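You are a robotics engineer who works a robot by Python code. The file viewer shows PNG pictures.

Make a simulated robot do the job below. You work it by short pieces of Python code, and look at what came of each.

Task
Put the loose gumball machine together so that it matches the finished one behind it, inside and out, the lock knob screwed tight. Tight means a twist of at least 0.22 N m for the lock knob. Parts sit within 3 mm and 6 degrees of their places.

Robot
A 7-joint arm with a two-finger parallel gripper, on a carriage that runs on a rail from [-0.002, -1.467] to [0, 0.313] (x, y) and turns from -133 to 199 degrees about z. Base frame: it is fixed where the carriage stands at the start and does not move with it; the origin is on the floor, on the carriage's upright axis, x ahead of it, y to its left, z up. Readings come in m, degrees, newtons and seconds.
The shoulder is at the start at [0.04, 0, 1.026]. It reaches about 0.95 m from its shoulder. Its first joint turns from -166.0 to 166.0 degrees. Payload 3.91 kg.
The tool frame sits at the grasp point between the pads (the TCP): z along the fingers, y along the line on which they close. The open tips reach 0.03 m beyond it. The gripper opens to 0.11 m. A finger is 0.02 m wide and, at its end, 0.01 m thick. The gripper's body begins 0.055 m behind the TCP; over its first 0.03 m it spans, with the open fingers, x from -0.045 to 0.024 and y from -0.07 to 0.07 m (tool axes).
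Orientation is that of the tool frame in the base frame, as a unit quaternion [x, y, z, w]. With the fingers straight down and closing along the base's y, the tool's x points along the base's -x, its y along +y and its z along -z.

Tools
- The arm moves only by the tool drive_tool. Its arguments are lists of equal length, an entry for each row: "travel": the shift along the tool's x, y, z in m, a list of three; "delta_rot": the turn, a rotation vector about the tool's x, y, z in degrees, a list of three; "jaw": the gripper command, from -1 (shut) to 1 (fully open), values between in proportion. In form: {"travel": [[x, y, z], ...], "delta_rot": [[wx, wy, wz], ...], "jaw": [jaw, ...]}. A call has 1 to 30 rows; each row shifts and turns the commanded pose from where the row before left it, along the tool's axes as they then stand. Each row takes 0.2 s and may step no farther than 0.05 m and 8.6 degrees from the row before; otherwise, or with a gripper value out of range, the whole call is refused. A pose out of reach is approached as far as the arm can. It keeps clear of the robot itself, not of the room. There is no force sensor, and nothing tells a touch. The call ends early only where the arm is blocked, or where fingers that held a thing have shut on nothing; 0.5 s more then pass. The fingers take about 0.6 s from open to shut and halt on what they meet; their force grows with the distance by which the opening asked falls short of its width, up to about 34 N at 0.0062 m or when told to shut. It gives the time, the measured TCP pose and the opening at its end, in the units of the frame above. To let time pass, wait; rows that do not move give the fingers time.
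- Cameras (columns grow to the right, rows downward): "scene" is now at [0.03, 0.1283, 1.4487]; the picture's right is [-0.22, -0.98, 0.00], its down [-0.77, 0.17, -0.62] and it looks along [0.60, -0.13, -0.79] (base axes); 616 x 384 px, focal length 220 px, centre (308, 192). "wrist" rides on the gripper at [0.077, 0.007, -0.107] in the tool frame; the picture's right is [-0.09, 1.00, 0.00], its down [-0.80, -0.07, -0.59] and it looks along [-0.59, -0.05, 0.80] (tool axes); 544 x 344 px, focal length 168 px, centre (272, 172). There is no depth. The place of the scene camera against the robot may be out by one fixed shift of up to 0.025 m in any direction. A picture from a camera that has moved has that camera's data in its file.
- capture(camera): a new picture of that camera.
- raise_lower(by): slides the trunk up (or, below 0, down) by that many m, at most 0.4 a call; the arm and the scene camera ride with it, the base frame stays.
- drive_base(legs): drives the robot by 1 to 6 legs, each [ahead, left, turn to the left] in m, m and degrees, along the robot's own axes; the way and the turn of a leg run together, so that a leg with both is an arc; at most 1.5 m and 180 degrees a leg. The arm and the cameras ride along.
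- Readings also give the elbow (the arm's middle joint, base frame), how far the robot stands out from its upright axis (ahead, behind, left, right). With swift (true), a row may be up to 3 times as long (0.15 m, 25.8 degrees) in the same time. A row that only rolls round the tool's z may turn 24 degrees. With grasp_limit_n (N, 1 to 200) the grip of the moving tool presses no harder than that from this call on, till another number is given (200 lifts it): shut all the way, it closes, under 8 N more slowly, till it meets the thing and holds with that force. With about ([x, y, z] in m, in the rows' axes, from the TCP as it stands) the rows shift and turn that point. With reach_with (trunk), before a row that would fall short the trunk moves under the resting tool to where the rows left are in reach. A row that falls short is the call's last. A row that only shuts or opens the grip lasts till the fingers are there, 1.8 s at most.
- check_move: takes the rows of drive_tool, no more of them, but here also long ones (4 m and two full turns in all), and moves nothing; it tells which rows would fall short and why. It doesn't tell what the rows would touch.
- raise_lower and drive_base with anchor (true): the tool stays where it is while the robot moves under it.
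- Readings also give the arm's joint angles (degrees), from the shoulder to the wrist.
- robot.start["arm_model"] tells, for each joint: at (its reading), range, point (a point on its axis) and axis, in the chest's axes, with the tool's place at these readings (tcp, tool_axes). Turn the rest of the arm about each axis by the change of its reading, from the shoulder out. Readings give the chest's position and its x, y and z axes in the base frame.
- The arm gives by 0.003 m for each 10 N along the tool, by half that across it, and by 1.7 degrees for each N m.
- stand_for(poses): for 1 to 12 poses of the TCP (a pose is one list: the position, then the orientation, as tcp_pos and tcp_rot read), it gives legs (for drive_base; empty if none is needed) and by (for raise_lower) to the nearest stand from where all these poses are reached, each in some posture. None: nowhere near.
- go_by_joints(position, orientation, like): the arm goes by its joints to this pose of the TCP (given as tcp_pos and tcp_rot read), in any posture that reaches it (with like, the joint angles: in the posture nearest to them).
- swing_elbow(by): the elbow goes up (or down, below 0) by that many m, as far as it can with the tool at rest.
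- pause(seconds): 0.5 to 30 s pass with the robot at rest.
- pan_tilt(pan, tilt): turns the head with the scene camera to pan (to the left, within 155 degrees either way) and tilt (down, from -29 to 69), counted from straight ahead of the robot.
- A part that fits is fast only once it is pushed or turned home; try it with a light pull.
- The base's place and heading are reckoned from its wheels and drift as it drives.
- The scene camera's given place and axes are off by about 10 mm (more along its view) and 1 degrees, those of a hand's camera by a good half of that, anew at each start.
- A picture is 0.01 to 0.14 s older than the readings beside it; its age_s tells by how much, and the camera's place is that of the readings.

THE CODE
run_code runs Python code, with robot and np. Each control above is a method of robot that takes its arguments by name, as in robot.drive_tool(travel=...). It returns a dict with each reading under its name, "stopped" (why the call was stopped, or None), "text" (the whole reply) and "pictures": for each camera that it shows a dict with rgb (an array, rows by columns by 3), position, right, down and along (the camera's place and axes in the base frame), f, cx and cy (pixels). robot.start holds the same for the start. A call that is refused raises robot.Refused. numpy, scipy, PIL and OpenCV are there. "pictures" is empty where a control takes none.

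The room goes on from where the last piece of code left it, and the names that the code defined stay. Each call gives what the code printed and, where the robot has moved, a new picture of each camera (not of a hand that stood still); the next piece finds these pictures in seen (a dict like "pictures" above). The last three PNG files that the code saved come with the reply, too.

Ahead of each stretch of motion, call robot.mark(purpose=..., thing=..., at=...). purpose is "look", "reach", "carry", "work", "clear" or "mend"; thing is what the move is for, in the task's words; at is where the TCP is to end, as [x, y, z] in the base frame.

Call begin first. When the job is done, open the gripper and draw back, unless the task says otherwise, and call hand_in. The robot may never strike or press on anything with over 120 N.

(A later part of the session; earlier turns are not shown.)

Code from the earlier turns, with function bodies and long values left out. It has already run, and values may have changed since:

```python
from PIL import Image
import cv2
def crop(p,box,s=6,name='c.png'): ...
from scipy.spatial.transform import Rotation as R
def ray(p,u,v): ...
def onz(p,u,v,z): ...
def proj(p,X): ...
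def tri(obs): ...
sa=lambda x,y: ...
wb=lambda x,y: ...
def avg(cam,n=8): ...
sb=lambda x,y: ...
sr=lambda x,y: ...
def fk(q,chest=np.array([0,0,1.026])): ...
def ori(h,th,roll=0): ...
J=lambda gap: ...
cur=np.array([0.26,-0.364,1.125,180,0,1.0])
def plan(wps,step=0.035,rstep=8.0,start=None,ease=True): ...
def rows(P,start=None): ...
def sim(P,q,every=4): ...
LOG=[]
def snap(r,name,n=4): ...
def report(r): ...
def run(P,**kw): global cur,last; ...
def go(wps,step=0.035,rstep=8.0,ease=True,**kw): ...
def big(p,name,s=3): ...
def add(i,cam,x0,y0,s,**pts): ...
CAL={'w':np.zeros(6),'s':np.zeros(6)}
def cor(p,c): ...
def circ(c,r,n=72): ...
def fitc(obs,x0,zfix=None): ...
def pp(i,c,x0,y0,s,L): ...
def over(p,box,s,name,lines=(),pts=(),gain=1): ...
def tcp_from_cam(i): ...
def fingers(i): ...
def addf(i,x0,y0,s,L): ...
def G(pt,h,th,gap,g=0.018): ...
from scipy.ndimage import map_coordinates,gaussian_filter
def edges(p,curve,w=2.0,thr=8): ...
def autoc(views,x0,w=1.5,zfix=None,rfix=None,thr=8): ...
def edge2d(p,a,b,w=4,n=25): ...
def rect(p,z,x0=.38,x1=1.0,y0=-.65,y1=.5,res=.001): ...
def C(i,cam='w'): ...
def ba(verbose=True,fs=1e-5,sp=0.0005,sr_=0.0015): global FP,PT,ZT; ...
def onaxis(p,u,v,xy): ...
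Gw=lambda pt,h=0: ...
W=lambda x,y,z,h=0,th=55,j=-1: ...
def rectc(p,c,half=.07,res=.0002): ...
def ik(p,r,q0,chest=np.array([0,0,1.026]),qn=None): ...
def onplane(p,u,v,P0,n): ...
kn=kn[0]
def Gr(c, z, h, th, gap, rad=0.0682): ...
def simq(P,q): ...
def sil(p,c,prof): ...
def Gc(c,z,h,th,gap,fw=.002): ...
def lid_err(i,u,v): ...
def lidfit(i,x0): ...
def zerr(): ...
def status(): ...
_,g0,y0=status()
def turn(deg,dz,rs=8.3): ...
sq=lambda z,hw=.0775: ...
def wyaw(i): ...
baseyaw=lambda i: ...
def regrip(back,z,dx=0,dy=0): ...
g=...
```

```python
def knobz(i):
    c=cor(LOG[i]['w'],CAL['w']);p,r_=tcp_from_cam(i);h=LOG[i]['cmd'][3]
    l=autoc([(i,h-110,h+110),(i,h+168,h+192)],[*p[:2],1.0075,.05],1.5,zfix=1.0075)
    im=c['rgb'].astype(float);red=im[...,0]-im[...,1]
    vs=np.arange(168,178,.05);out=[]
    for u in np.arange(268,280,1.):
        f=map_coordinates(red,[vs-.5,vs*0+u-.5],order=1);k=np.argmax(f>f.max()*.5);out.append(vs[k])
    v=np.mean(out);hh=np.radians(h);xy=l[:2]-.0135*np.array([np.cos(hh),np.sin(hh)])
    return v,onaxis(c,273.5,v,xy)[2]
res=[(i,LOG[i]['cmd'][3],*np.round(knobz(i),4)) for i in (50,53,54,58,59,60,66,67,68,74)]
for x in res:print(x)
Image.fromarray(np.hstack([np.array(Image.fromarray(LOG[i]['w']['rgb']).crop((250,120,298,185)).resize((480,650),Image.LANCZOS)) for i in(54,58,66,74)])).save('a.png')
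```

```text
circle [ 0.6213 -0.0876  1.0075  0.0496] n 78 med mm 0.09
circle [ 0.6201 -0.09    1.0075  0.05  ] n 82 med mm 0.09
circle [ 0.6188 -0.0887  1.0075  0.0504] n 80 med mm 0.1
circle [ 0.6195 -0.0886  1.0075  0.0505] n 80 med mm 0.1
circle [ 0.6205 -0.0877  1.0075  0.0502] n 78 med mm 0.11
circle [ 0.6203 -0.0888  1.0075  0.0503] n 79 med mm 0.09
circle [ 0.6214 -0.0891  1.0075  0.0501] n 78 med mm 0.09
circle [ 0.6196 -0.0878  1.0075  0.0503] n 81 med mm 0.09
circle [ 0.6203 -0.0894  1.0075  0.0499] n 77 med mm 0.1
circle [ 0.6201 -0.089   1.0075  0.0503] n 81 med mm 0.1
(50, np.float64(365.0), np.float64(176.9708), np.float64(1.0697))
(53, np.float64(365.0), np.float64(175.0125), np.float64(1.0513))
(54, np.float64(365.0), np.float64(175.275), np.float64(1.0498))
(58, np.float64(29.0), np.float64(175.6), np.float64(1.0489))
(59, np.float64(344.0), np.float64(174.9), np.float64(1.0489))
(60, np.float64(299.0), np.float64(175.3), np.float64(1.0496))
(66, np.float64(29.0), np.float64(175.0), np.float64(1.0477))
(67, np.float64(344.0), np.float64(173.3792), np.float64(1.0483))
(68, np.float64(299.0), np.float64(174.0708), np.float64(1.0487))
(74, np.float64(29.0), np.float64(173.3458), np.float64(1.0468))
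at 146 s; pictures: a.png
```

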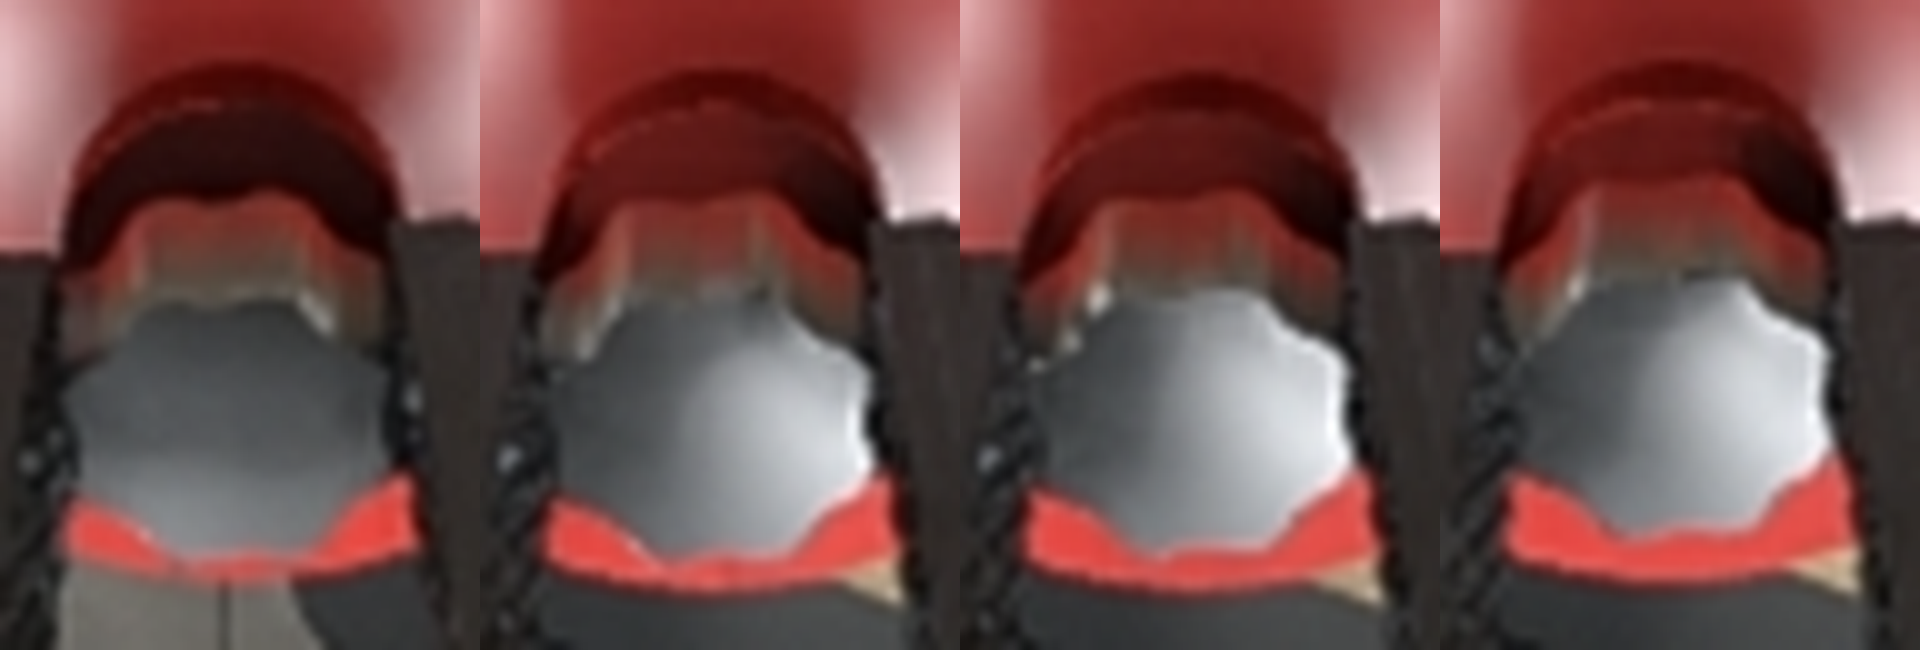

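```python
lag,g,yw=regrip(315,1.0595,0,0)
assert abs(g-g0)<.0006
for k in range(7):
    lag,g,yw=turn(45,-.00015)
    if lag>.6 or g>g0+.0003 or abs(yw)>4.5: break
over(C(-1),(190,15,360,200),6,'a.png',[sq(.789)]);print(knobz(len(LOG)-1))
```

```text
t 151.3 stopped None pos [0.6192, -0.0879, 1.0648] err mm [-2.2  1.4  5.3] rot err [ 0.32 -0.16  0.37] gap 0.0292 q [-18.8, 38.8, 6.6, 61.9, -3.9, 79.3, -139.6] chest [0.0005, -0.3281, 1.0255]
snap 75 regrip
circle [ 0.6202 -0.0898  1.0075  0.0505] n 73 med mm 0.09
>> h 344.0 z read 1.0651 z img 1.0639 zerr 5.6 lag 0.3 gap 0.0292 base (np.float64(0.5),) off [-0.0004  0.0002]
t 153.1 stopped None pos [0.6187, -0.0884, 1.0646] err mm [-2.7  0.9  5.2] rot err [ 0.24 -0.27  0.07] gap 0.0292 q [-24.5, 38.4, -4.0, 62.3, 2.6, 78.9, -98.1] chest [-0.0003, -0.3275, 1.026]
snap 76 turn
circle [ 0.6201 -0.0884  1.0075  0.0501] n 72 med mm 0.1
>> h 299.0 z read 1.0644 z img 1.064 zerr 5.1 lag -0.01 gap 0.0292 base (np.float64(-0.5),) off [0.0004 0.0003]
t 154.6 stopped None pos [0.6193, -0.0885, 1.0649] err mm [-2.1  0.8  5.7] rot err [-0.07 -0.48  0.15] gap 0.0292 q [-28.9, 38.7, -11.9, 62.5, 7.4, 79.1, -56.0] chest [-0.0003, -0.3274, 1.026]
snap 77 turn
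circle [ 0.6197 -0.0883  1.0075  0.0506] n 69 med mm 0.19
>> h 254.0 z read 1.0648 z img 1.0629 zerr 5.6 lag 0.13 gap 0.0292 base (np.float64(-3.5),) off [0.0012 0.0008]
t 156.1 stopped None pos [0.619, -0.0882, 1.0647] err mm [-2.4  1.1  5.7] rot err [ 0.11  0.03 -0.18] gap 0.0292 q [-34.0, 40.0, -21.8, 62.0, 14.1, 80.4, -14.4] chest [-0.0005, -0.3276, 1.0257]
snap 78 turn
circle [ 0.6211 -0.0881  1.0075  0.051 ] n 70 med mm 0.26
>> h 209.0 z read 1.0643 z img 1.0606 zerr 5.2 lag -0.12 gap 0.0292 base (np.float64(-1.5),) off [0.0017 0.0006]
t 157.6 stopped None pos [0.6193, -0.0885, 1.0639] err mm [-2.1  0.8  5. ] rot err [ 0.07 -0.36  0.13] gap 0.0292 q [-38.0, 41.0, -29.6, 62.4, 19.3, 80.8, 27.7] chest [-0.0004, -0.3273, 1.0257]
snap 79 turn
circle [ 0.6223 -0.0893  1.0075  0.0513] n 70 med mm 0.26
>> h 164.0 z read 1.0642 z img 1.0605 zerr 5.3 lag 0.07 gap 0.0292 base (np.float64(-1.0),) off [ 0.0026 -0.0005]
t 159.1 stopped None pos [0.6198, -0.0881, 1.0638] err mm [-1.6  1.2  5.1] rot err [ 0.35 -0.08  0.33] gap 0.0292 q [-42.4, 43.3, -39.2, 62.2, 26.3, 82.4, 68.8] chest [-0.0006, -0.3258, 1.0259]
snap 80 turn
circle [ 0.6216 -0.0893  1.0075  0.0508] n 69 med mm 0.21
>> h 119.0 z read 1.0643 z img 1.0622 zerr 5.5 lag 0.12 gap 0.0292 base (np.float64(-3.0),) off [ 0.0015 -0.0011]
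t 160.6 stopped None pos [0.6207, -0.0872, 1.063] err mm [-0.7  2.1  4.4] rot err [ 0.39 -0.14 -0.1 ] gap 0.0292 q [-45.5, 45.4, -46.7, 62.1, 31.8, 84.0, 111.2] chest [-0.0005, -0.3259, 1.0259]
snap 81 turn
circle [ 0.6214 -0.0889  1.0075  0.0508] n 71 med mm 0.18
>> h 74.0 z read 1.0636 z img 1.0614 zerr 5.0 lag 0.04 gap 0.0292 base (np.float64(-1.0),) off [ 0.0001 -0.0013]
t 162.1 stopped None pos [0.621, -0.0876, 1.0629] err mm [-0.4  1.7  4.5] rot err [ 0.23 -0.42 -0.04] gap 0.0292 q [-49.0, 48.3, -55.7, 62.5, 38.5, 85.8, 152.8] chest [-0.0002, -0.3259, 1.0258]
snap 82 turn
circle [ 0.6212 -0.0883  1.0075  0.0501] n 73 med mm 0.09
>> h 29.0 z read 1.0627 z img 1.0624 zerr 4.3 lag -0.06 gap 0.0292 base (np.float64(-1.5),) off [ 0.0005 -0.0002]
circle [ 0.6214 -0.0883  1.0075  0.05  ] n 80 med mm 0.09
(np.float64(172.67083333333437), np.float64(1.045606813477688))
at 162 s; pictures: scene, wrist, a.png
```

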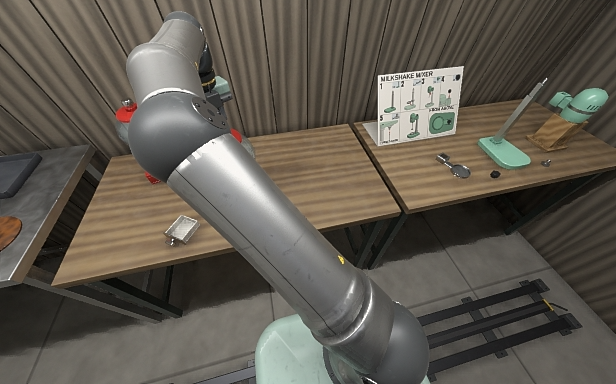

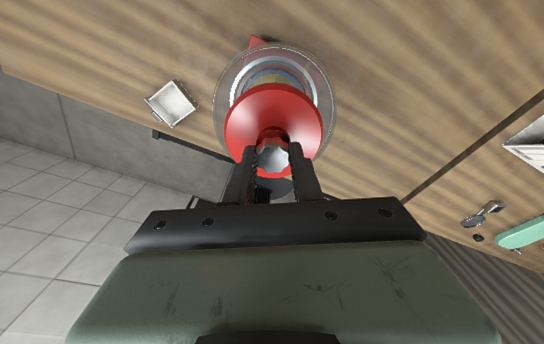

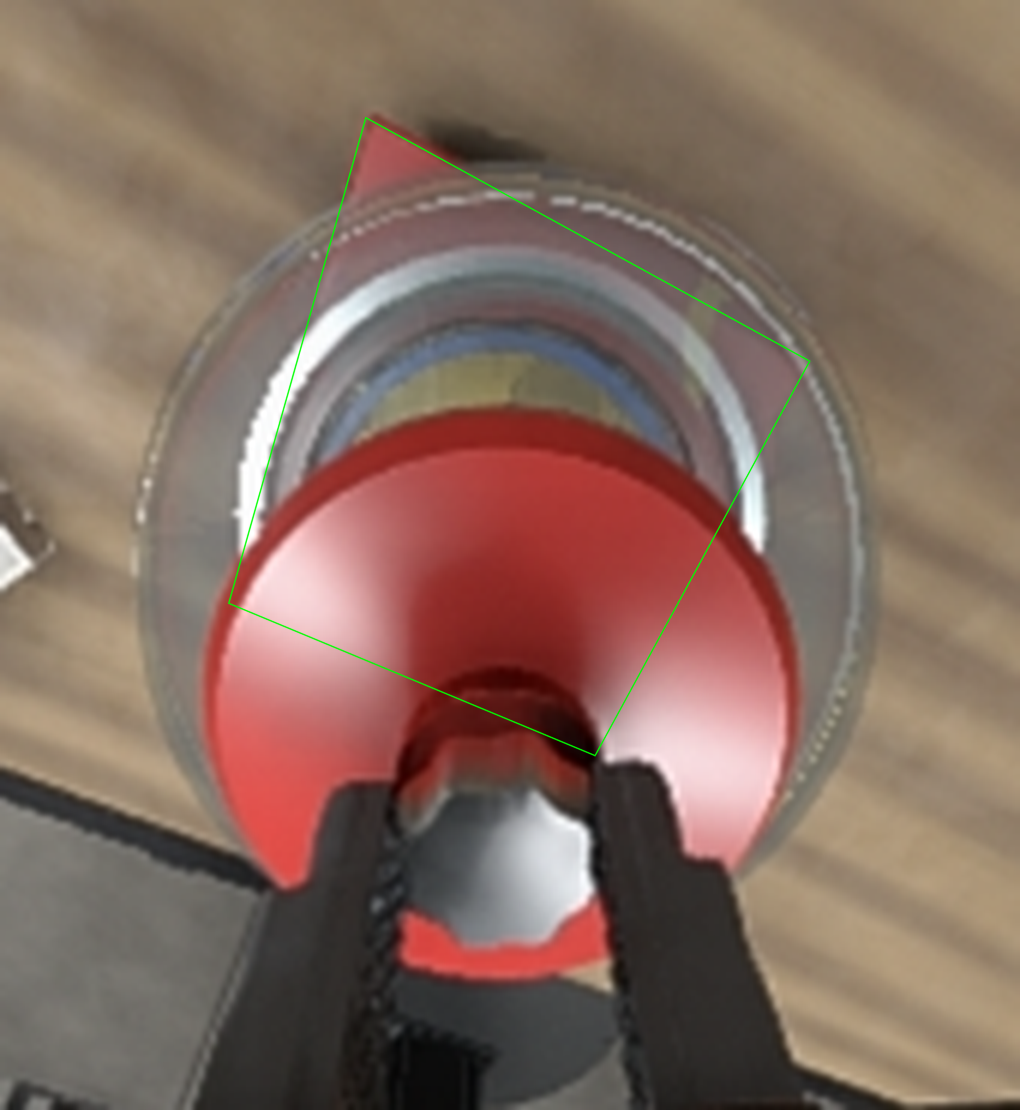

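```python
lag,g,yw=regrip(315,cur[2]-.003,0,0)
assert abs(g-g0)<.0006
for k in range(7):
    lag,g,yw=turn(45,-.00016)
    if lag>.58 or g>g0+.0003 or abs(yw)>4.5: break
over(C(-1),(190,15,360,200),6,'a.png',[sq(.789)]);print(knobz(len(LOG)-1));crop(C(-1,'s'),(180,95,290,225),8,'b.png')
```

```text
t 166.8 stopped None pos [0.6199, -0.088, 1.0599] err mm [-1.5  1.3  4.5] rot err [ 0.2  -0.26  0.37] gap 0.0292 q [-19.7, 38.5, 5.0, 62.7, -3.1, 78.5, -140.1] chest [-0.0007, -0.3278, 1.0252]
snap 83 regrip
circle [ 0.621  -0.0884  1.0075  0.0502] n 74 med mm 0.1
>> h 344.0 z read 1.0605 z img 1.0605 zerr 5.1 lag 0.41 gap 0.0292 base (np.float64(1.5),) off [ 0.0007 -0.0003]
t 168.4 stopped None pos [0.6198, -0.0881, 1.0597] err mm [-1.6  1.2  4.4] rot err [ 0.12 -0.47  0.23] gap 0.0292 q [-24.1, 38.4, -2.9, 62.8, 1.8, 78.4, -97.8] chest [-0.0006, -0.3279, 1.0252]
snap 84 turn
circle [ 0.6201 -0.0889  1.0075  0.0507] n 70 med mm 0.15
>> h 299.0 z read 1.0604 z img 1.0588 zerr 5.1 lag 0.2 gap 0.0292 base (np.float64(-1.0),) off [0.0002 0.0003]
t 169.9 stopped None pos [0.6197, -0.0882, 1.0595] err mm [-1.7  1.1  4.4] rot err [ 0.28 -0.37  0.31] gap 0.0292 q [-29.5, 39.0, -13.1, 62.8, 8.4, 78.7, -56.6] chest [-0.0009, -0.3279, 1.0257]
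snap 85 turn
circle [ 0.6222 -0.0884  1.0075  0.0509] n 69 med mm 0.2
>> h 254.0 z read 1.0606 z img 1.0588 zerr 5.4 lag 0.23 gap 0.0292 base (np.float64(1.5),) off [0.0012 0.0005]
t 171.4 stopped None pos [0.6195, -0.0881, 1.0594] err mm [-1.9  1.2  4.4] rot err [ 0.11 -0.44  0.18] gap 0.0292 q [-33.7, 39.7, -20.9, 63.0, 13.5, 79.0, -14.4] chest [-0.001, -0.3278, 1.0257]
snap 86 turn
circle [ 0.6219 -0.0883  1.0075  0.0509] n 70 med mm 0.25
>> h 209.0 z read 1.0602 z img 1.058 zerr 5.2 lag 0.25 gap 0.0292 base (np.float64(-2.0),) off [0.0015 0.0001]
t 172.9 stopped None pos [0.6201, -0.0881, 1.0611] err mm [-1.3  1.2  6.3] rot err [ 0.11 -0.02  0.6 ] gap 0.0298 q [-38.5, 41.4, -30.5, 62.8, 20.0, 80.5, 26.6] chest [0.0007, -0.3269, 1.0255]
snap 87 turn
circle [ 0.622  -0.0895  1.0075  0.0517] n 70 med mm 0.24
>> h 164.0 z read 1.0617 z img 1.0571 zerr 6.9 lag 0.57 gap 0.0298 base (np.float64(-1.5),) off [ 0.0027 -0.0007]
circle [ 0.6208 -0.089   1.0075  0.0505] n 68 med mm 0.08
(np.float64(174.0375000000014), np.float64(1.0452386637387934))
at 173 s; pictures: scene, wrist, a.png, b.png
```

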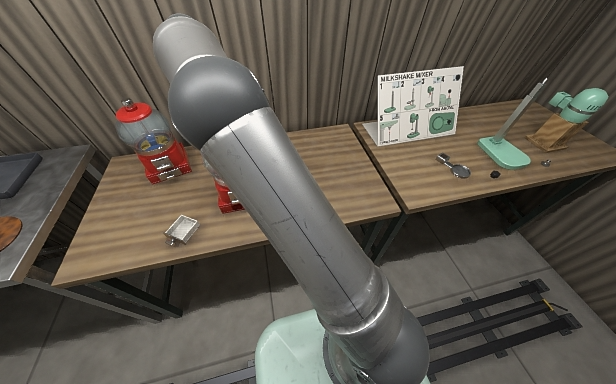

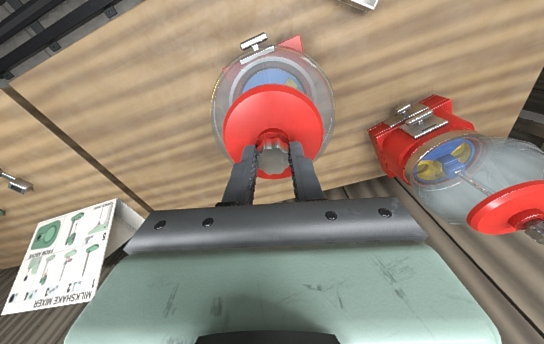

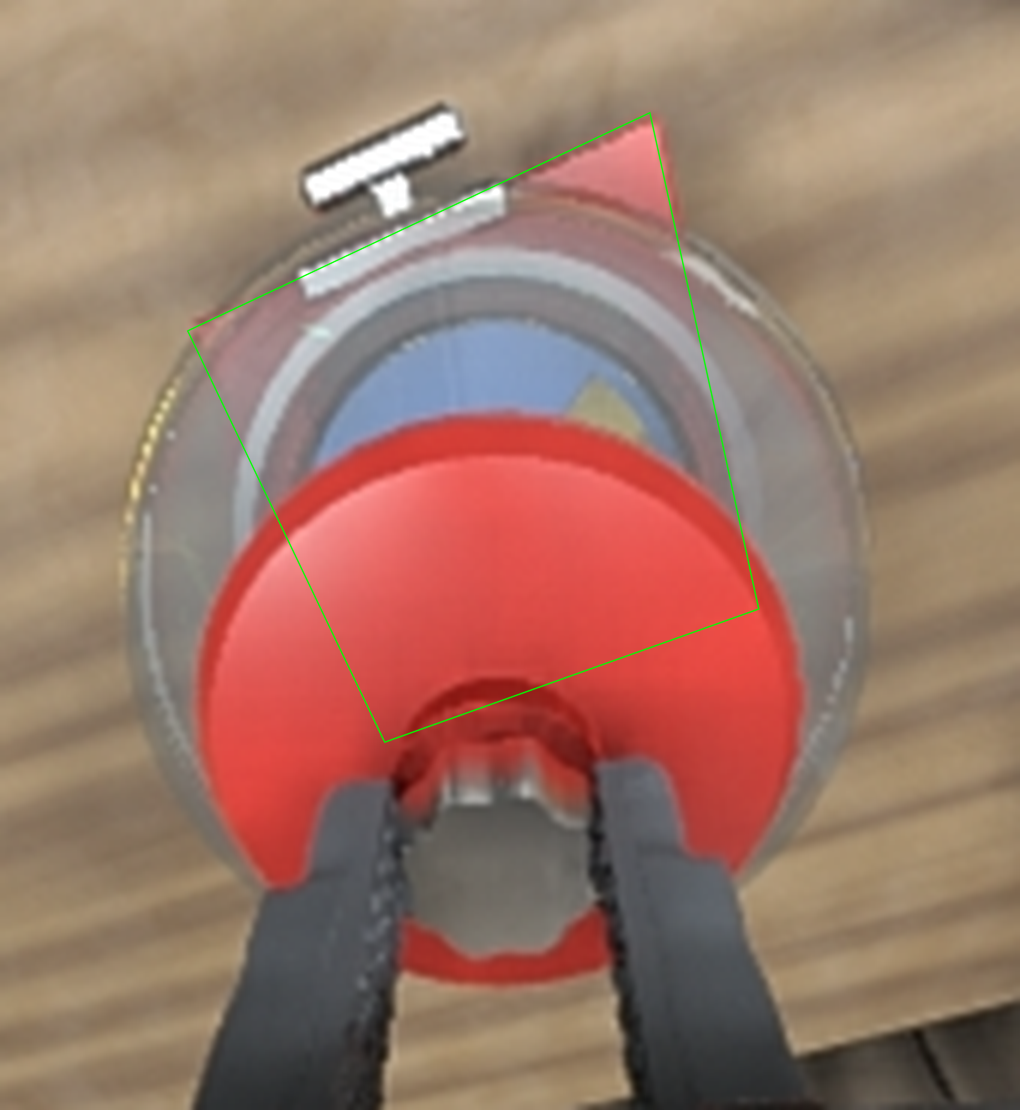

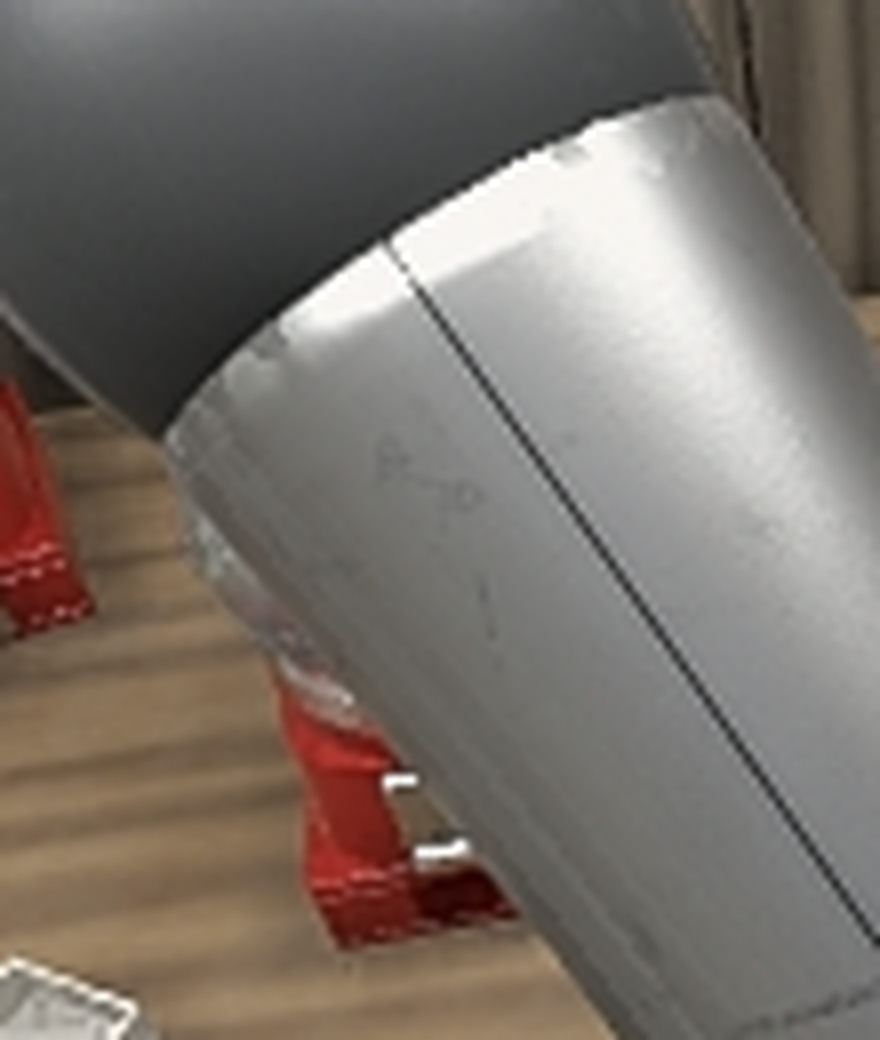

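```python
print([(round(LOG[i]['cmd'][3]),round(float(np.degrees((fk(LOG[i]['q'])[1]*ori(LOG[i]['cmd'][3],0).inv()).as_rotvec()[2])),2)) for i in range(76,88)])
P=np.array([cur,cur+[0,0,0,-4,0,0],cur+[0,0,0,-8,0,0]])
r=run(P,grasp_limit_n=28);snap(r,'tighten');status()
print(round(float(np.degrees((fk(LOG[-1]['q'])[1]*ori(cur[3],0).inv()).as_rotvec()[2])),2))
over(C(-1),(190,15,360,200),6,'a.png',[sq(.789)]);print(knobz(len(LOG)-1))
Image.fromarray(np.hstack([rectc(C(i),[*tcp_from_cam(i)[0][:2],1.046],.025,.0001)[:500,:500] for i in(86,87,88)])).save('b.png')
```

```text
[(299, -0.02), (254, 0.2), (209, -0.05), (164, -0.03), (119, 0.22), (74, -0.03), (29, -0.08), (344, 0.31), (299, 0.27), (254, 0.24), (209, 0.21), (164, 0.64)]
t 174.1 stopped None pos [0.6202, -0.088, 1.0611] err mm [-1.2  1.3  6.3] rot err [ 0.22 -0.05  0.93] gap 0.0288 q [-39.1, 41.6, -31.8, 62.8, 21.0, 80.6, 33.8] chest [0.0006, -0.3268, 1.0254]
snap 88 tighten
circle [ 0.6216 -0.0893  1.0075  0.0512] n 71 med mm 0.25
>> h 156.0 z read 1.0609 z img 1.0569 zerr 6.1 lag 0.9 gap 0.0288 base (np.float64(-1.0),) off [ 0.002  -0.0006]
0.91
circle [ 0.6202 -0.0888  1.0075  0.05  ] n 70 med mm 0.1
(np.float64(174.04166666666802), np.float64(1.0446250435666307))
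at 174 s; pictures: scene, wrist, a.png, b.png
```

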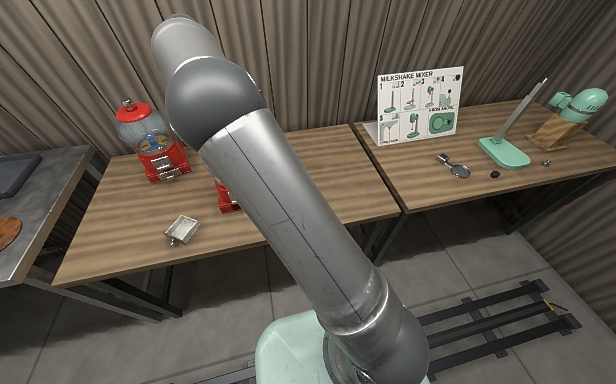

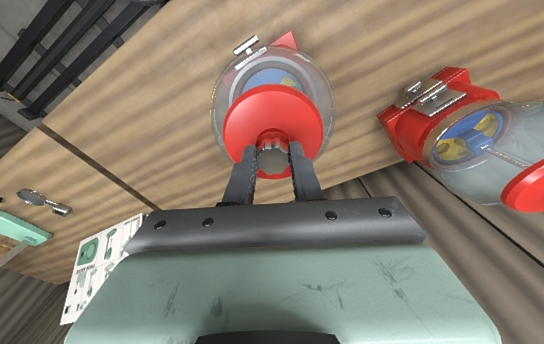

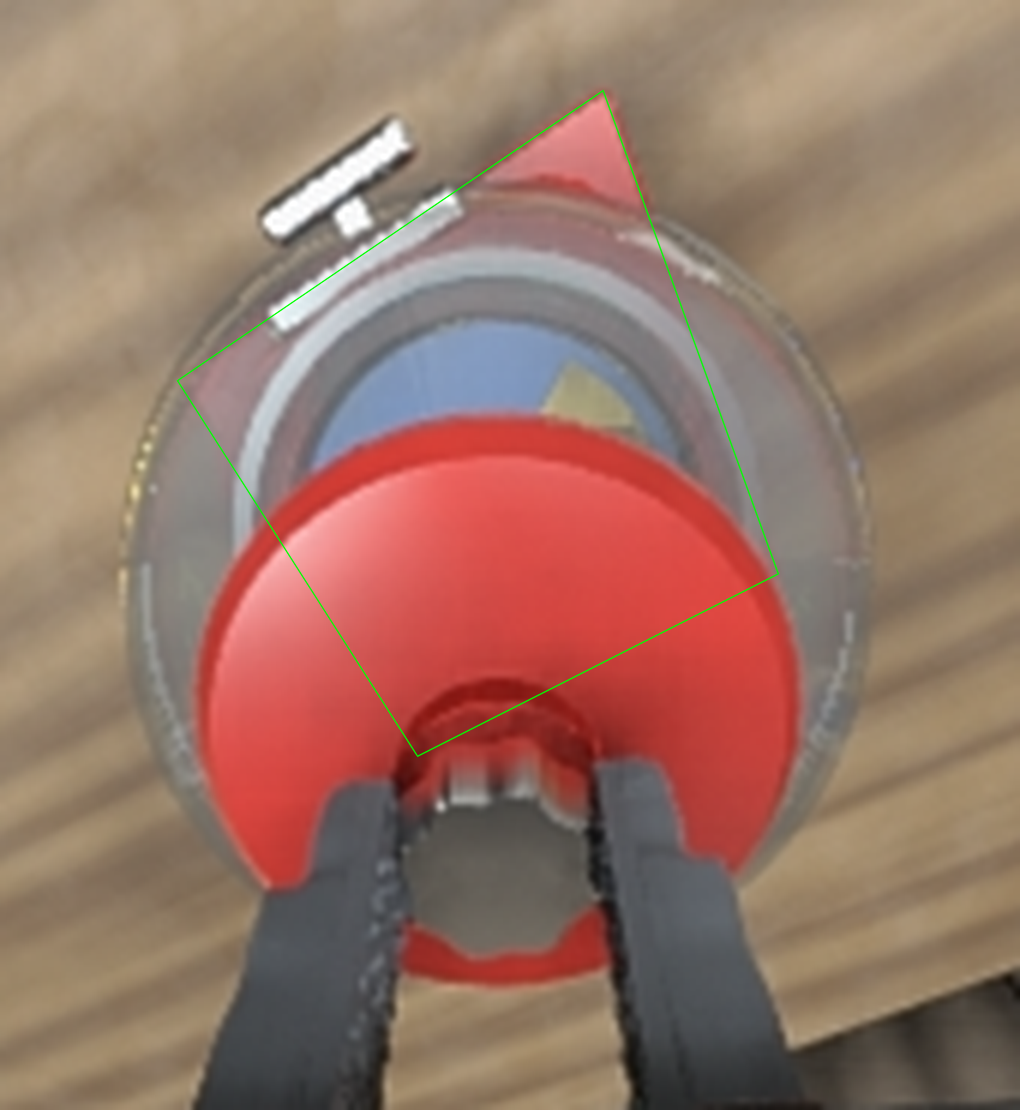

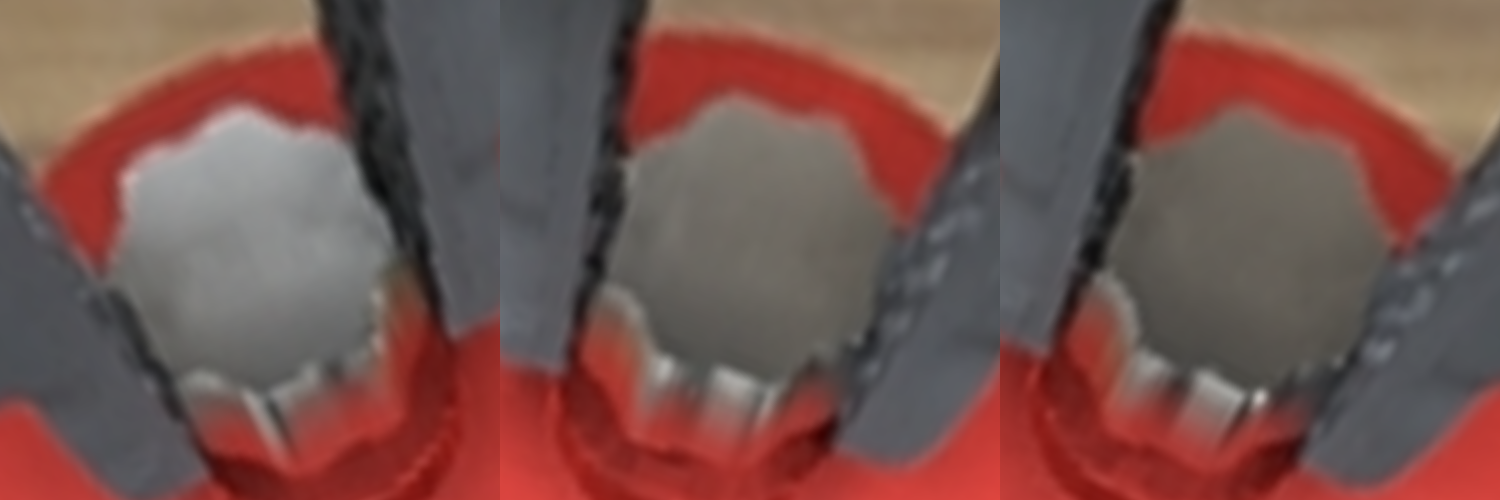

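```python
robot.mark(purpose='clear',thing='lock knob',at=[.617,-.086,1.10])
a=cur.copy();a[5]=J(.048);b=a.copy();b[:4]+=[-.004,.003,.04,4]
r=run(np.vstack([a,a,plan([b],step=.02,start=a)]));snap(r,'knob released');p,r_=tcp_from_cam(-1);print(p-cur[:3])
over(C(-1),(190,15,360,200),6,'a.png',[sq(.789)])
d=(p+LOG[-1]['p'])/2-cur[:3];cur[:3]+=d-[-.0005,0,-.0005]
ch=np.array(r['chest position'])
gd=G([kn[0],kn[1],.760],325.5,45,.048,.021);pre=gd.copy();pre[:3]+=[-.018,.012,.05]
P=plan([W(.53,.03,1.08,215,12,J(.048)),W(.44,.15,.94,300,38,J(.048)),pre]);print(len(P))
P2=plan([gd,W(.43,.15,.80,328,45),W(.405,0,.80,350,45),W(.42,-.089,.782,360,45),W(.51,-.089,.782,360,45)],start=P[-1])
q=LOG[-1]['q']
for k,b in enumerate(np.vstack([P,P2])):
    q,e=ik(b[:3],ori(b[3],b[4]),q,ch)
    if k%3==0:print(b.round(2),q.round(),round(e,1),fk(q,ch)[2][3].round(2),fk(q,ch)[2][5].round(2))
print(robot.check_move(**rows(np.vstack([P[1::2],P[-1:],P2])))['text'])
```

```text
t 176.0 stopped None pos [0.6155, -0.0852, 1.1009] err mm [-1.9  1.1  6.1] rot err [ 0.07 -0.25  0.19] gap 0.0481 q [-38.3, 40.4, -31.1, 57.9, 19.8, 86.0, 32.1] chest [0.0008, -0.327, 1.0254]
snap 89 knob released
[-0.0011  0.0004  0.0051]
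23
[  0.61  -0.08   1.1  163.88   0.73  -0.13] [-39.  40. -30.  58.  19.  87.  29.] 0.0 [ 0.26 -0.17  1.29] [ 0.61 -0.08  1.31]
[  0.57  -0.02   1.09 187.11   5.46  -0.13] [-41.  40. -25.  58.  17.  90.  14.] 0.0 [ 0.25 -0.16  1.29] [ 0.59 -0.02  1.3 ]
[  0.54   0.02   1.08 210.2   10.81  -0.13] [-44.  43. -20.  54.  13.  96.  -2.] 0.0 [ 0.25 -0.14  1.28] [0.57 0.04 1.28]
[  0.51   0.06   1.07 233.09  16.98  -0.13] [-48.  48. -16.  49.   7. 101. -18.] 0.0 [ 0.25 -0.11  1.26] [0.54 0.11 1.26]
[  0.48   0.1    1.03 255.71  24.04  -0.13] [-53.  52. -14.  46.  -2. 103. -34.] 0.0 [ 0.24 -0.07  1.23] [0.5  0.18 1.22]
[  0.46   0.13   0.99 278.26  31.36  -0.13] [-60.  55. -13.  49. -12.  98. -48.] 0.0 [ 0.22 -0.04  1.21] [0.44 0.23 1.17]
[  0.44   0.15   0.94 300.93  38.27  -0.13] [-67.  55. -13.  60. -23.  85. -57.] 0.0 [ 0.18 -0.02  1.21] [0.37 0.26 1.1 ]
[  0.42   0.17   0.84 322.24  44.13  -0.13] [-73.  59. -14.  72. -35.  65. -58.] 0.0 [ 0.15 -0.    1.19] [0.31 0.25 0.99]
[  0.44   0.16   0.78 325.5   45.    -0.13] [-72.  65. -14.  72. -38.  58. -56.] 0.0 [0.16 0.01 1.15] [0.32 0.24 0.92]
[  0.41   0.09   0.8  338.2   45.    -1.  ] [-78.  53. -20. 100. -50.  39. -50.] 0.0 [ 0.12 -0.01  1.23] [0.28 0.15 0.94]
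[  0.41  -0.01   0.8  350.68  45.    -1.  ] [-99.  57. -50. 123. -70.   4. -31.] 0.0 [0.02 0.01 1.21] [0.26 0.02 0.94]
[  0.43  -0.09   0.78 360.    45.    -1.  ] [-106.   84.  -69.  135.  -42.  -36.  -53.] 0.0 [-0.03  0.05  1.05] [ 0.28 -0.09  0.93]
[  0.51  -0.09   0.78 360.    45.    -1.  ] [-94.  86. -71. 124. -46. -37. -54.] 0.0 [0.05 0.05 1.04] [ 0.37 -0.09  0.93]
every row is in reach
at 176 s; pictures: scene, wrist, a.png
```

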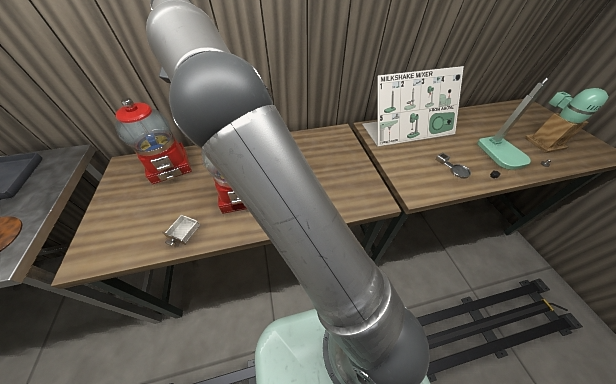

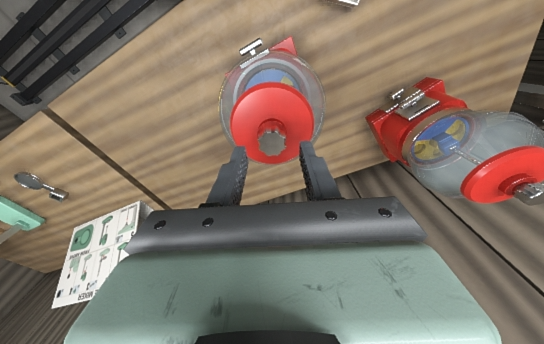

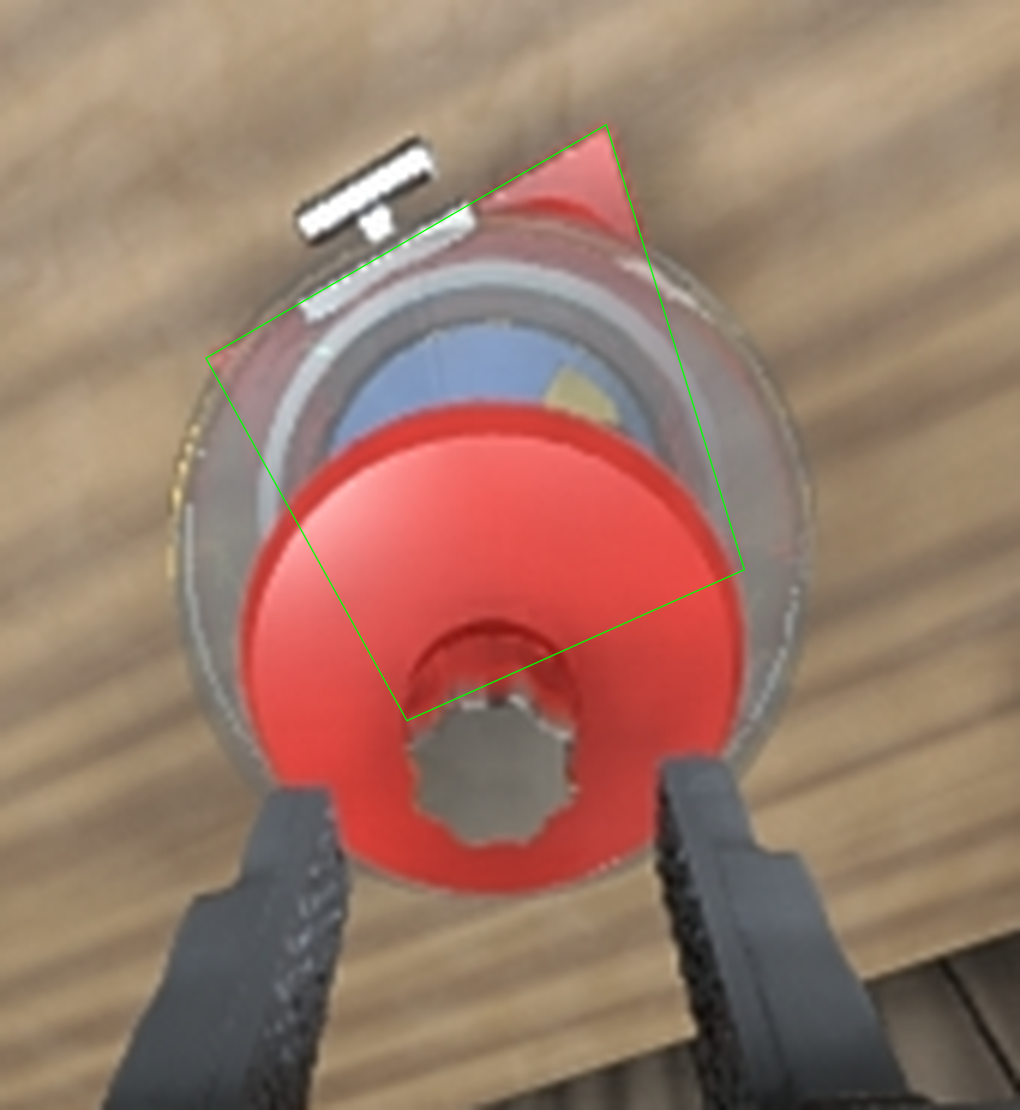

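```python
def simq(P,q):
    out=[];E=0
    for b in P:
        q,e=ik(b[:3],ori(b[3],b[4]),q,ch);out.append(q);E=max(E,e)
    return np.array(out),E
for th in(48,52,56):
    gd=G([kn[0],kn[1],.760],325.5,th,.048,.021);pre=gd.copy();pre[:3]+=[-.018,.012,.05]
    P=plan([W(.53,.03,1.08,215,12,J(.048)),W(.44,.15,.94,300,th-9,J(.048)),pre])
    Q,E=simq(np.vstack([P,gd]),LOG[-1]['q'])
    for hm in(335,345):
        P2=plan([W(.43,.15,.80,326,th),W(.415,0,.80,hm,th),W(.425,-.089,.782,360,th),W(.51,-.089,.782,360,th)],start=gd)
        Q2,E2=simq(P2,Q[-1]);print(th,hm,Q[-1].round(),Q2[-4].round(),Q2[-1].round(),np.abs(np.diff(Q2,axis=0)).sum(0).round(),round(E2,2))
```

```text
48 335 [-73.  66. -16.  72. -39.  59. -54.] [-109.   89.  -70.  136.  -40.  -36.  -51.] [-96.  90. -73. 125. -43. -38. -52.] [48. 53. 57. 72. 61. 98. 53.] 0.02
48 345 [-73.  66. -16.  72. -39.  59. -54.] [ -65.   45.  -21.  135. -140.   37.   14.] [ -57.   48.  -23.  125. -147.   30.   12.] [ 45.  22.  37.  72. 107.  60.  71.] 0.02
52 335 [-75.  68. -17.  71. -41.  61. -52.] [ -70.   48.  -23.  136. -139.   40.   18.] [ -61.   51.  -26.  126. -147.   34.   16.] [ 39.  20.  32.  73. 106.  60.  72.] 0.02
52 345 [-75.  68. -17.  71. -41.  61. -52.] [ -69.   48.  -24.  136. -140.   40.   18.] [ -61.   51.  -26.  126. -147.   34.   16.] [ 43.  20.  33.  73. 106.  59.  73.] 0.02
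56 335 [-76.  70. -18.  70. -42.  64. -51.] [ -74.   51.  -26.  136. -138.   44.   21.] [ -64.   53.  -28.  126. -146.   38.   20.] [ 37.  19.  29.  75. 104.  58.  74.] 0.01
56 345 [-76.  70. -18.  70. -42.  64. -51.] [ -73.   51.  -26.  136. -139.   43.   22.] [ -65.   53.  -29.  126. -147.   38.   20.] [ 40.  19.  29.  74. 104.  57.  74.] 0.01
at 176 s; pictures: none, as the robot has not moved
```

```python
th=53
gd=G([kn[0],kn[1],.759],325.5,th,.048,.022);pre=gd.copy();pre[:3]+=[-.016,.011,.045]
P=plan([W(.53,.03,1.08,215,12,J(.048)),W(.44,.15,.94,300,th-9,J(.048)),pre])
t=robot.check_move(**rows(np.vstack([P,gd])))['text'];print(t);assert 'every' in t
robot.mark(purpose='reach',thing='drawer of the gumball machine',at=gd[:3].tolist())
r=run(P);snap(r,'drawer pre');print(tcp_from_cam(-1)[0]-cur[:3])
over(C(-1),(210,70,340,200),9,'a.png',pts=[kn]);crop(C(-1),(230,0,400,90),8,'b.png')
```

```text
every row is in reach
t 181.2 stopped None pos [0.4229, 0.1672, 0.8176] err mm [ 0.4 -1.1  0.4] rot err [ 0.09 -0.1   0.12] gap 0.0481 q [-77.3, 64.0, -17.8, 71.9, -40.0, 64.8, -54.1] chest [0.0001, -0.3288, 1.0247]
snap 90 drawer pre
[0.0005 0.0003 0.0006]
at 181 s; pictures: scene, wrist, a.png, b.png
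```

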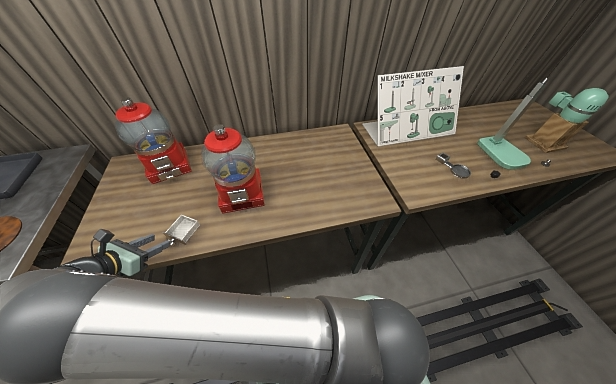

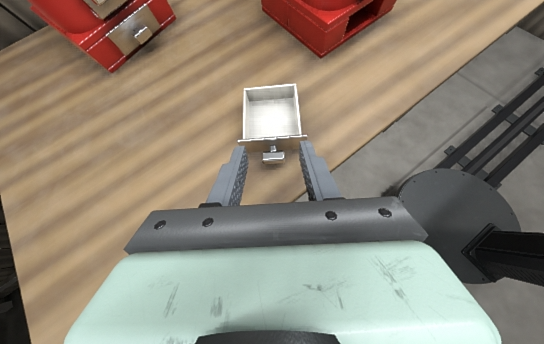

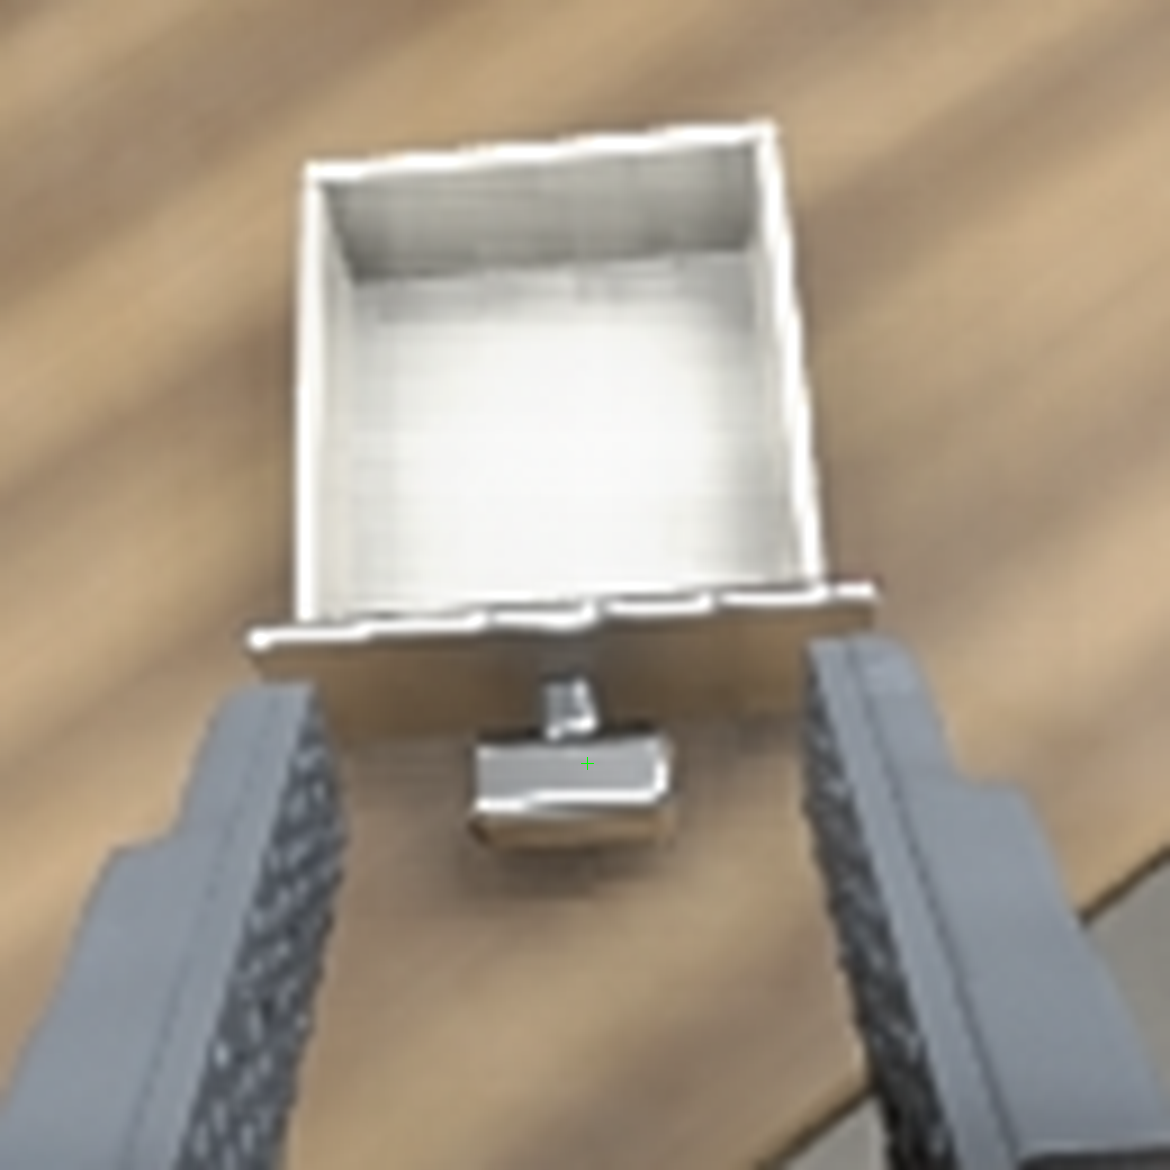

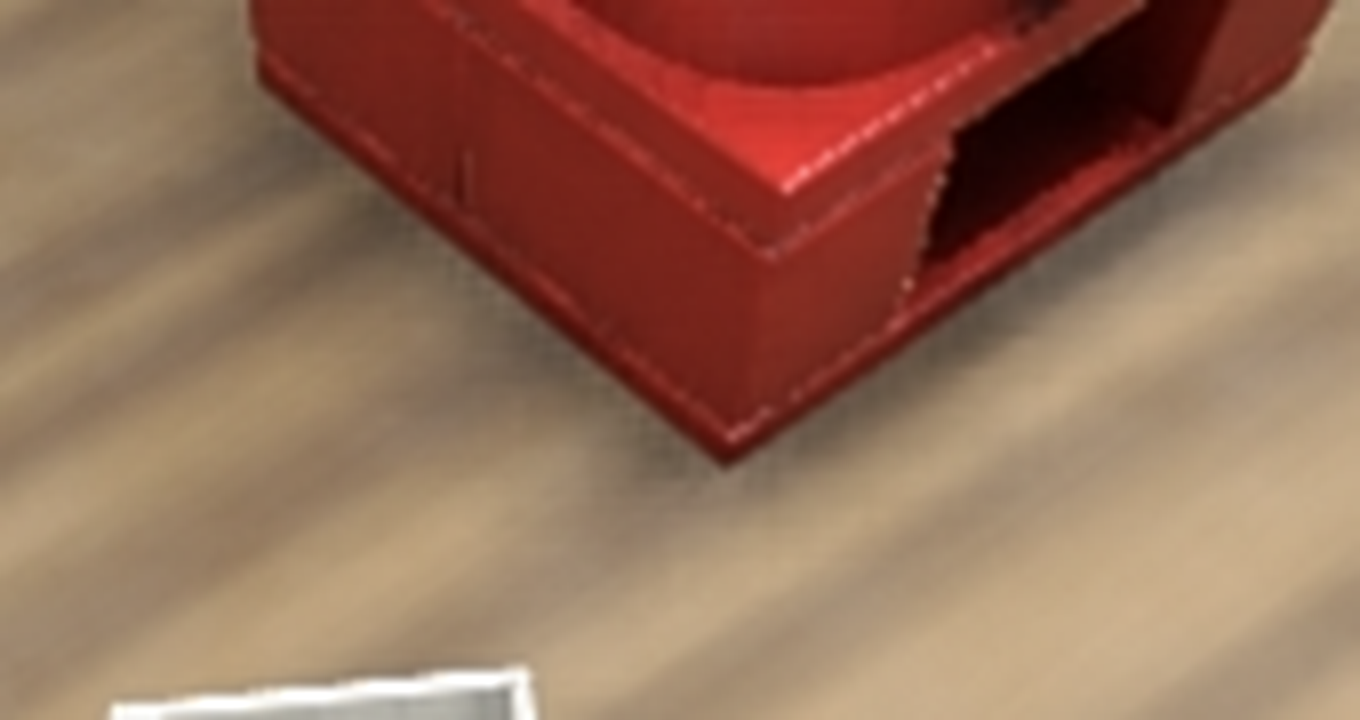

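```python
A=lambda x,y:(C(90),210+x/9,70+y/9);B=lambda x,y:(C(2),x/6,y/6)
D={}
for n,ob in dict(BL=[A(305,163),B(639,1014),(C(25),100+192/7,50+1010/7),(C(27),100+237/6,50+849/6)],BR=[A(774,121),B(765,1113),(C(26),100+351/7,50+1141/7)],PL=[A(250,634),B(424,1193)],PR=[A(875,588),B(570,1334)],K=[A(572,770),B(488,1314)]).items():
    D[n],res=tri(ob);print(n,D[n],res)
print('bottom BR',tri([B(827,1131),(C(3),161/3,543/3),(C(0),220+929/5,120+179/5)]))
for n,x,y in[('slot LB',893,325),('slot LT',955,130),('slot RB',1178,125),('corner b',726,468),('corner floor',733,436),('corner ceil',770,257),('corner top',786,190)]:
    print(n,onplane(C(90),230+x/8,y/8,[.5427,0,0],np.array([1.,0,0])))
for z in(.767,.769,.771):
    X=[onz(*A(*q),z) for q in[(305,163),(774,121),(298,615),(823,578)]]
    f=X[0]+X[1]-X[2]-X[3];print(z,np.linalg.norm(X[0]-X[1]),np.linalg.norm(X[2]-X[3]),np.degrees(np.arctan2(f[1],f[0])),np.linalg.norm(f)/2)
print(onz(*A(572,770),.763))
```

```text
BL [0.5541 0.1213 0.766 ] [array([0.6, 0.1]), array([0.3, 0.1]), array([-0.7, -0.2]), array([-0.1,  0. ])]
BR [0.518  0.0698 0.7664] [array([-4.3,  0.1]), array([-1.7, -1.6]), array([5.1, 2.6])]
PL [0.4923 0.1721 0.7731] [array([-0.4, -0.4]), array([0.2, 0.3])]
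PR [0.4451 0.1066 0.7732] [array([0.3, 0.3]), array([-0. , -0.3])]
K [0.4537 0.1492 0.7631] [array([0.2, 0.1]), array([-0. , -0.1])]
bottom BR (array([0.514 , 0.0652, 0.7413]), [array([-0.1, -0.1]), array([-0.5, -0.3]), array([-0.2, -0.2])])
slot LB [ 0.5427 -0.0488  0.7489]
slot LT [ 0.5427 -0.0493  0.7805]
slot RB [ 0.5427 -0.1232  0.7499]
corner b [ 0.5427 -0.0087  0.7422]
corner floor [ 0.5427 -0.0087  0.7487]
corner ceil [ 0.5427 -0.0084  0.78  ]
corner top [ 0.5427 -0.0088  0.7896]
0.767 0.06891664853221487 0.06974285763120343 -34.98905468320984 0.07406345329597086
0.769 0.06814757982442479 0.06896456892247518 -34.98905468320981 0.07323694931567104
0.771 0.06737851111663475 0.06818628021374688 -34.98905468320978 0.07241044533537119
[0.454  0.1492 0.763 ]
at 181 s; pictures: none, as the robot has not moved
```

```python
gd=G([.4536,.1494,.7592],325,th,.042,.022)
m=gd.copy();m[:3]+=[-.004,.003,.018]
r=go([m,gd],step=.014);snap(r,'drawer straddle');print(tcp_from_cam(-1)[0])
i=len(LOG)-1
a=rectc(C(90),[.50,.12,.767],.07,.0005).astype(np.float32).mean(2);b=rectc(C(i),[.50,.12,.767],.07,.0005).astype(np.float32).mean(2)
tm=cv2.matchTemplate(b,a[20:110,120:260],cv2.TM_CCOEFF_NORMED);sh=np.array(np.unravel_index(tm.argmax(),tm.shape))-[20,120];print('shift px',sh,tm.max())
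if np.abs(sh).max()<=8:
    cl=gd.copy();cl[5]=-1;r=run(np.array([cl]),grasp_limit_n=34);snap(r,'drawer grip');print(tcp_from_cam(-1)[0])
over(C(-1),(210,60,340,200),8,'a.png',pts=[D[k] for k in('BL','PL','PR','K')])
```

```text
t 182.6 stopped None pos [0.4408, 0.1623, 0.774] err mm [1.6 2.8 1.6] rot err [ 0.1  -0.06  0.09] gap 0.0422 q [-75.3, 69.4, -17.6, 68.9, -40.3, 62.7, -52.6] chest [0.0002, -0.3286, 1.0246]
snap 91 drawer straddle
[0.4411 0.1614 0.7734]
shift px [-2  1] 0.927264
t 183.3 stopped None pos [0.4399, 0.1597, 0.7734] err mm [0.7 0.2 1. ] rot err [ 0.15 -0.07  0.24] gap 0.0268 q [-75.3, 69.3, -17.6, 69.1, -40.3, 62.6, -52.6] chest [0.0001, -0.3287, 1.0247]
snap 92 drawer grip
[0.4392 0.1601 0.7729]
at 183 s; pictures: scene, wrist, a.png
```

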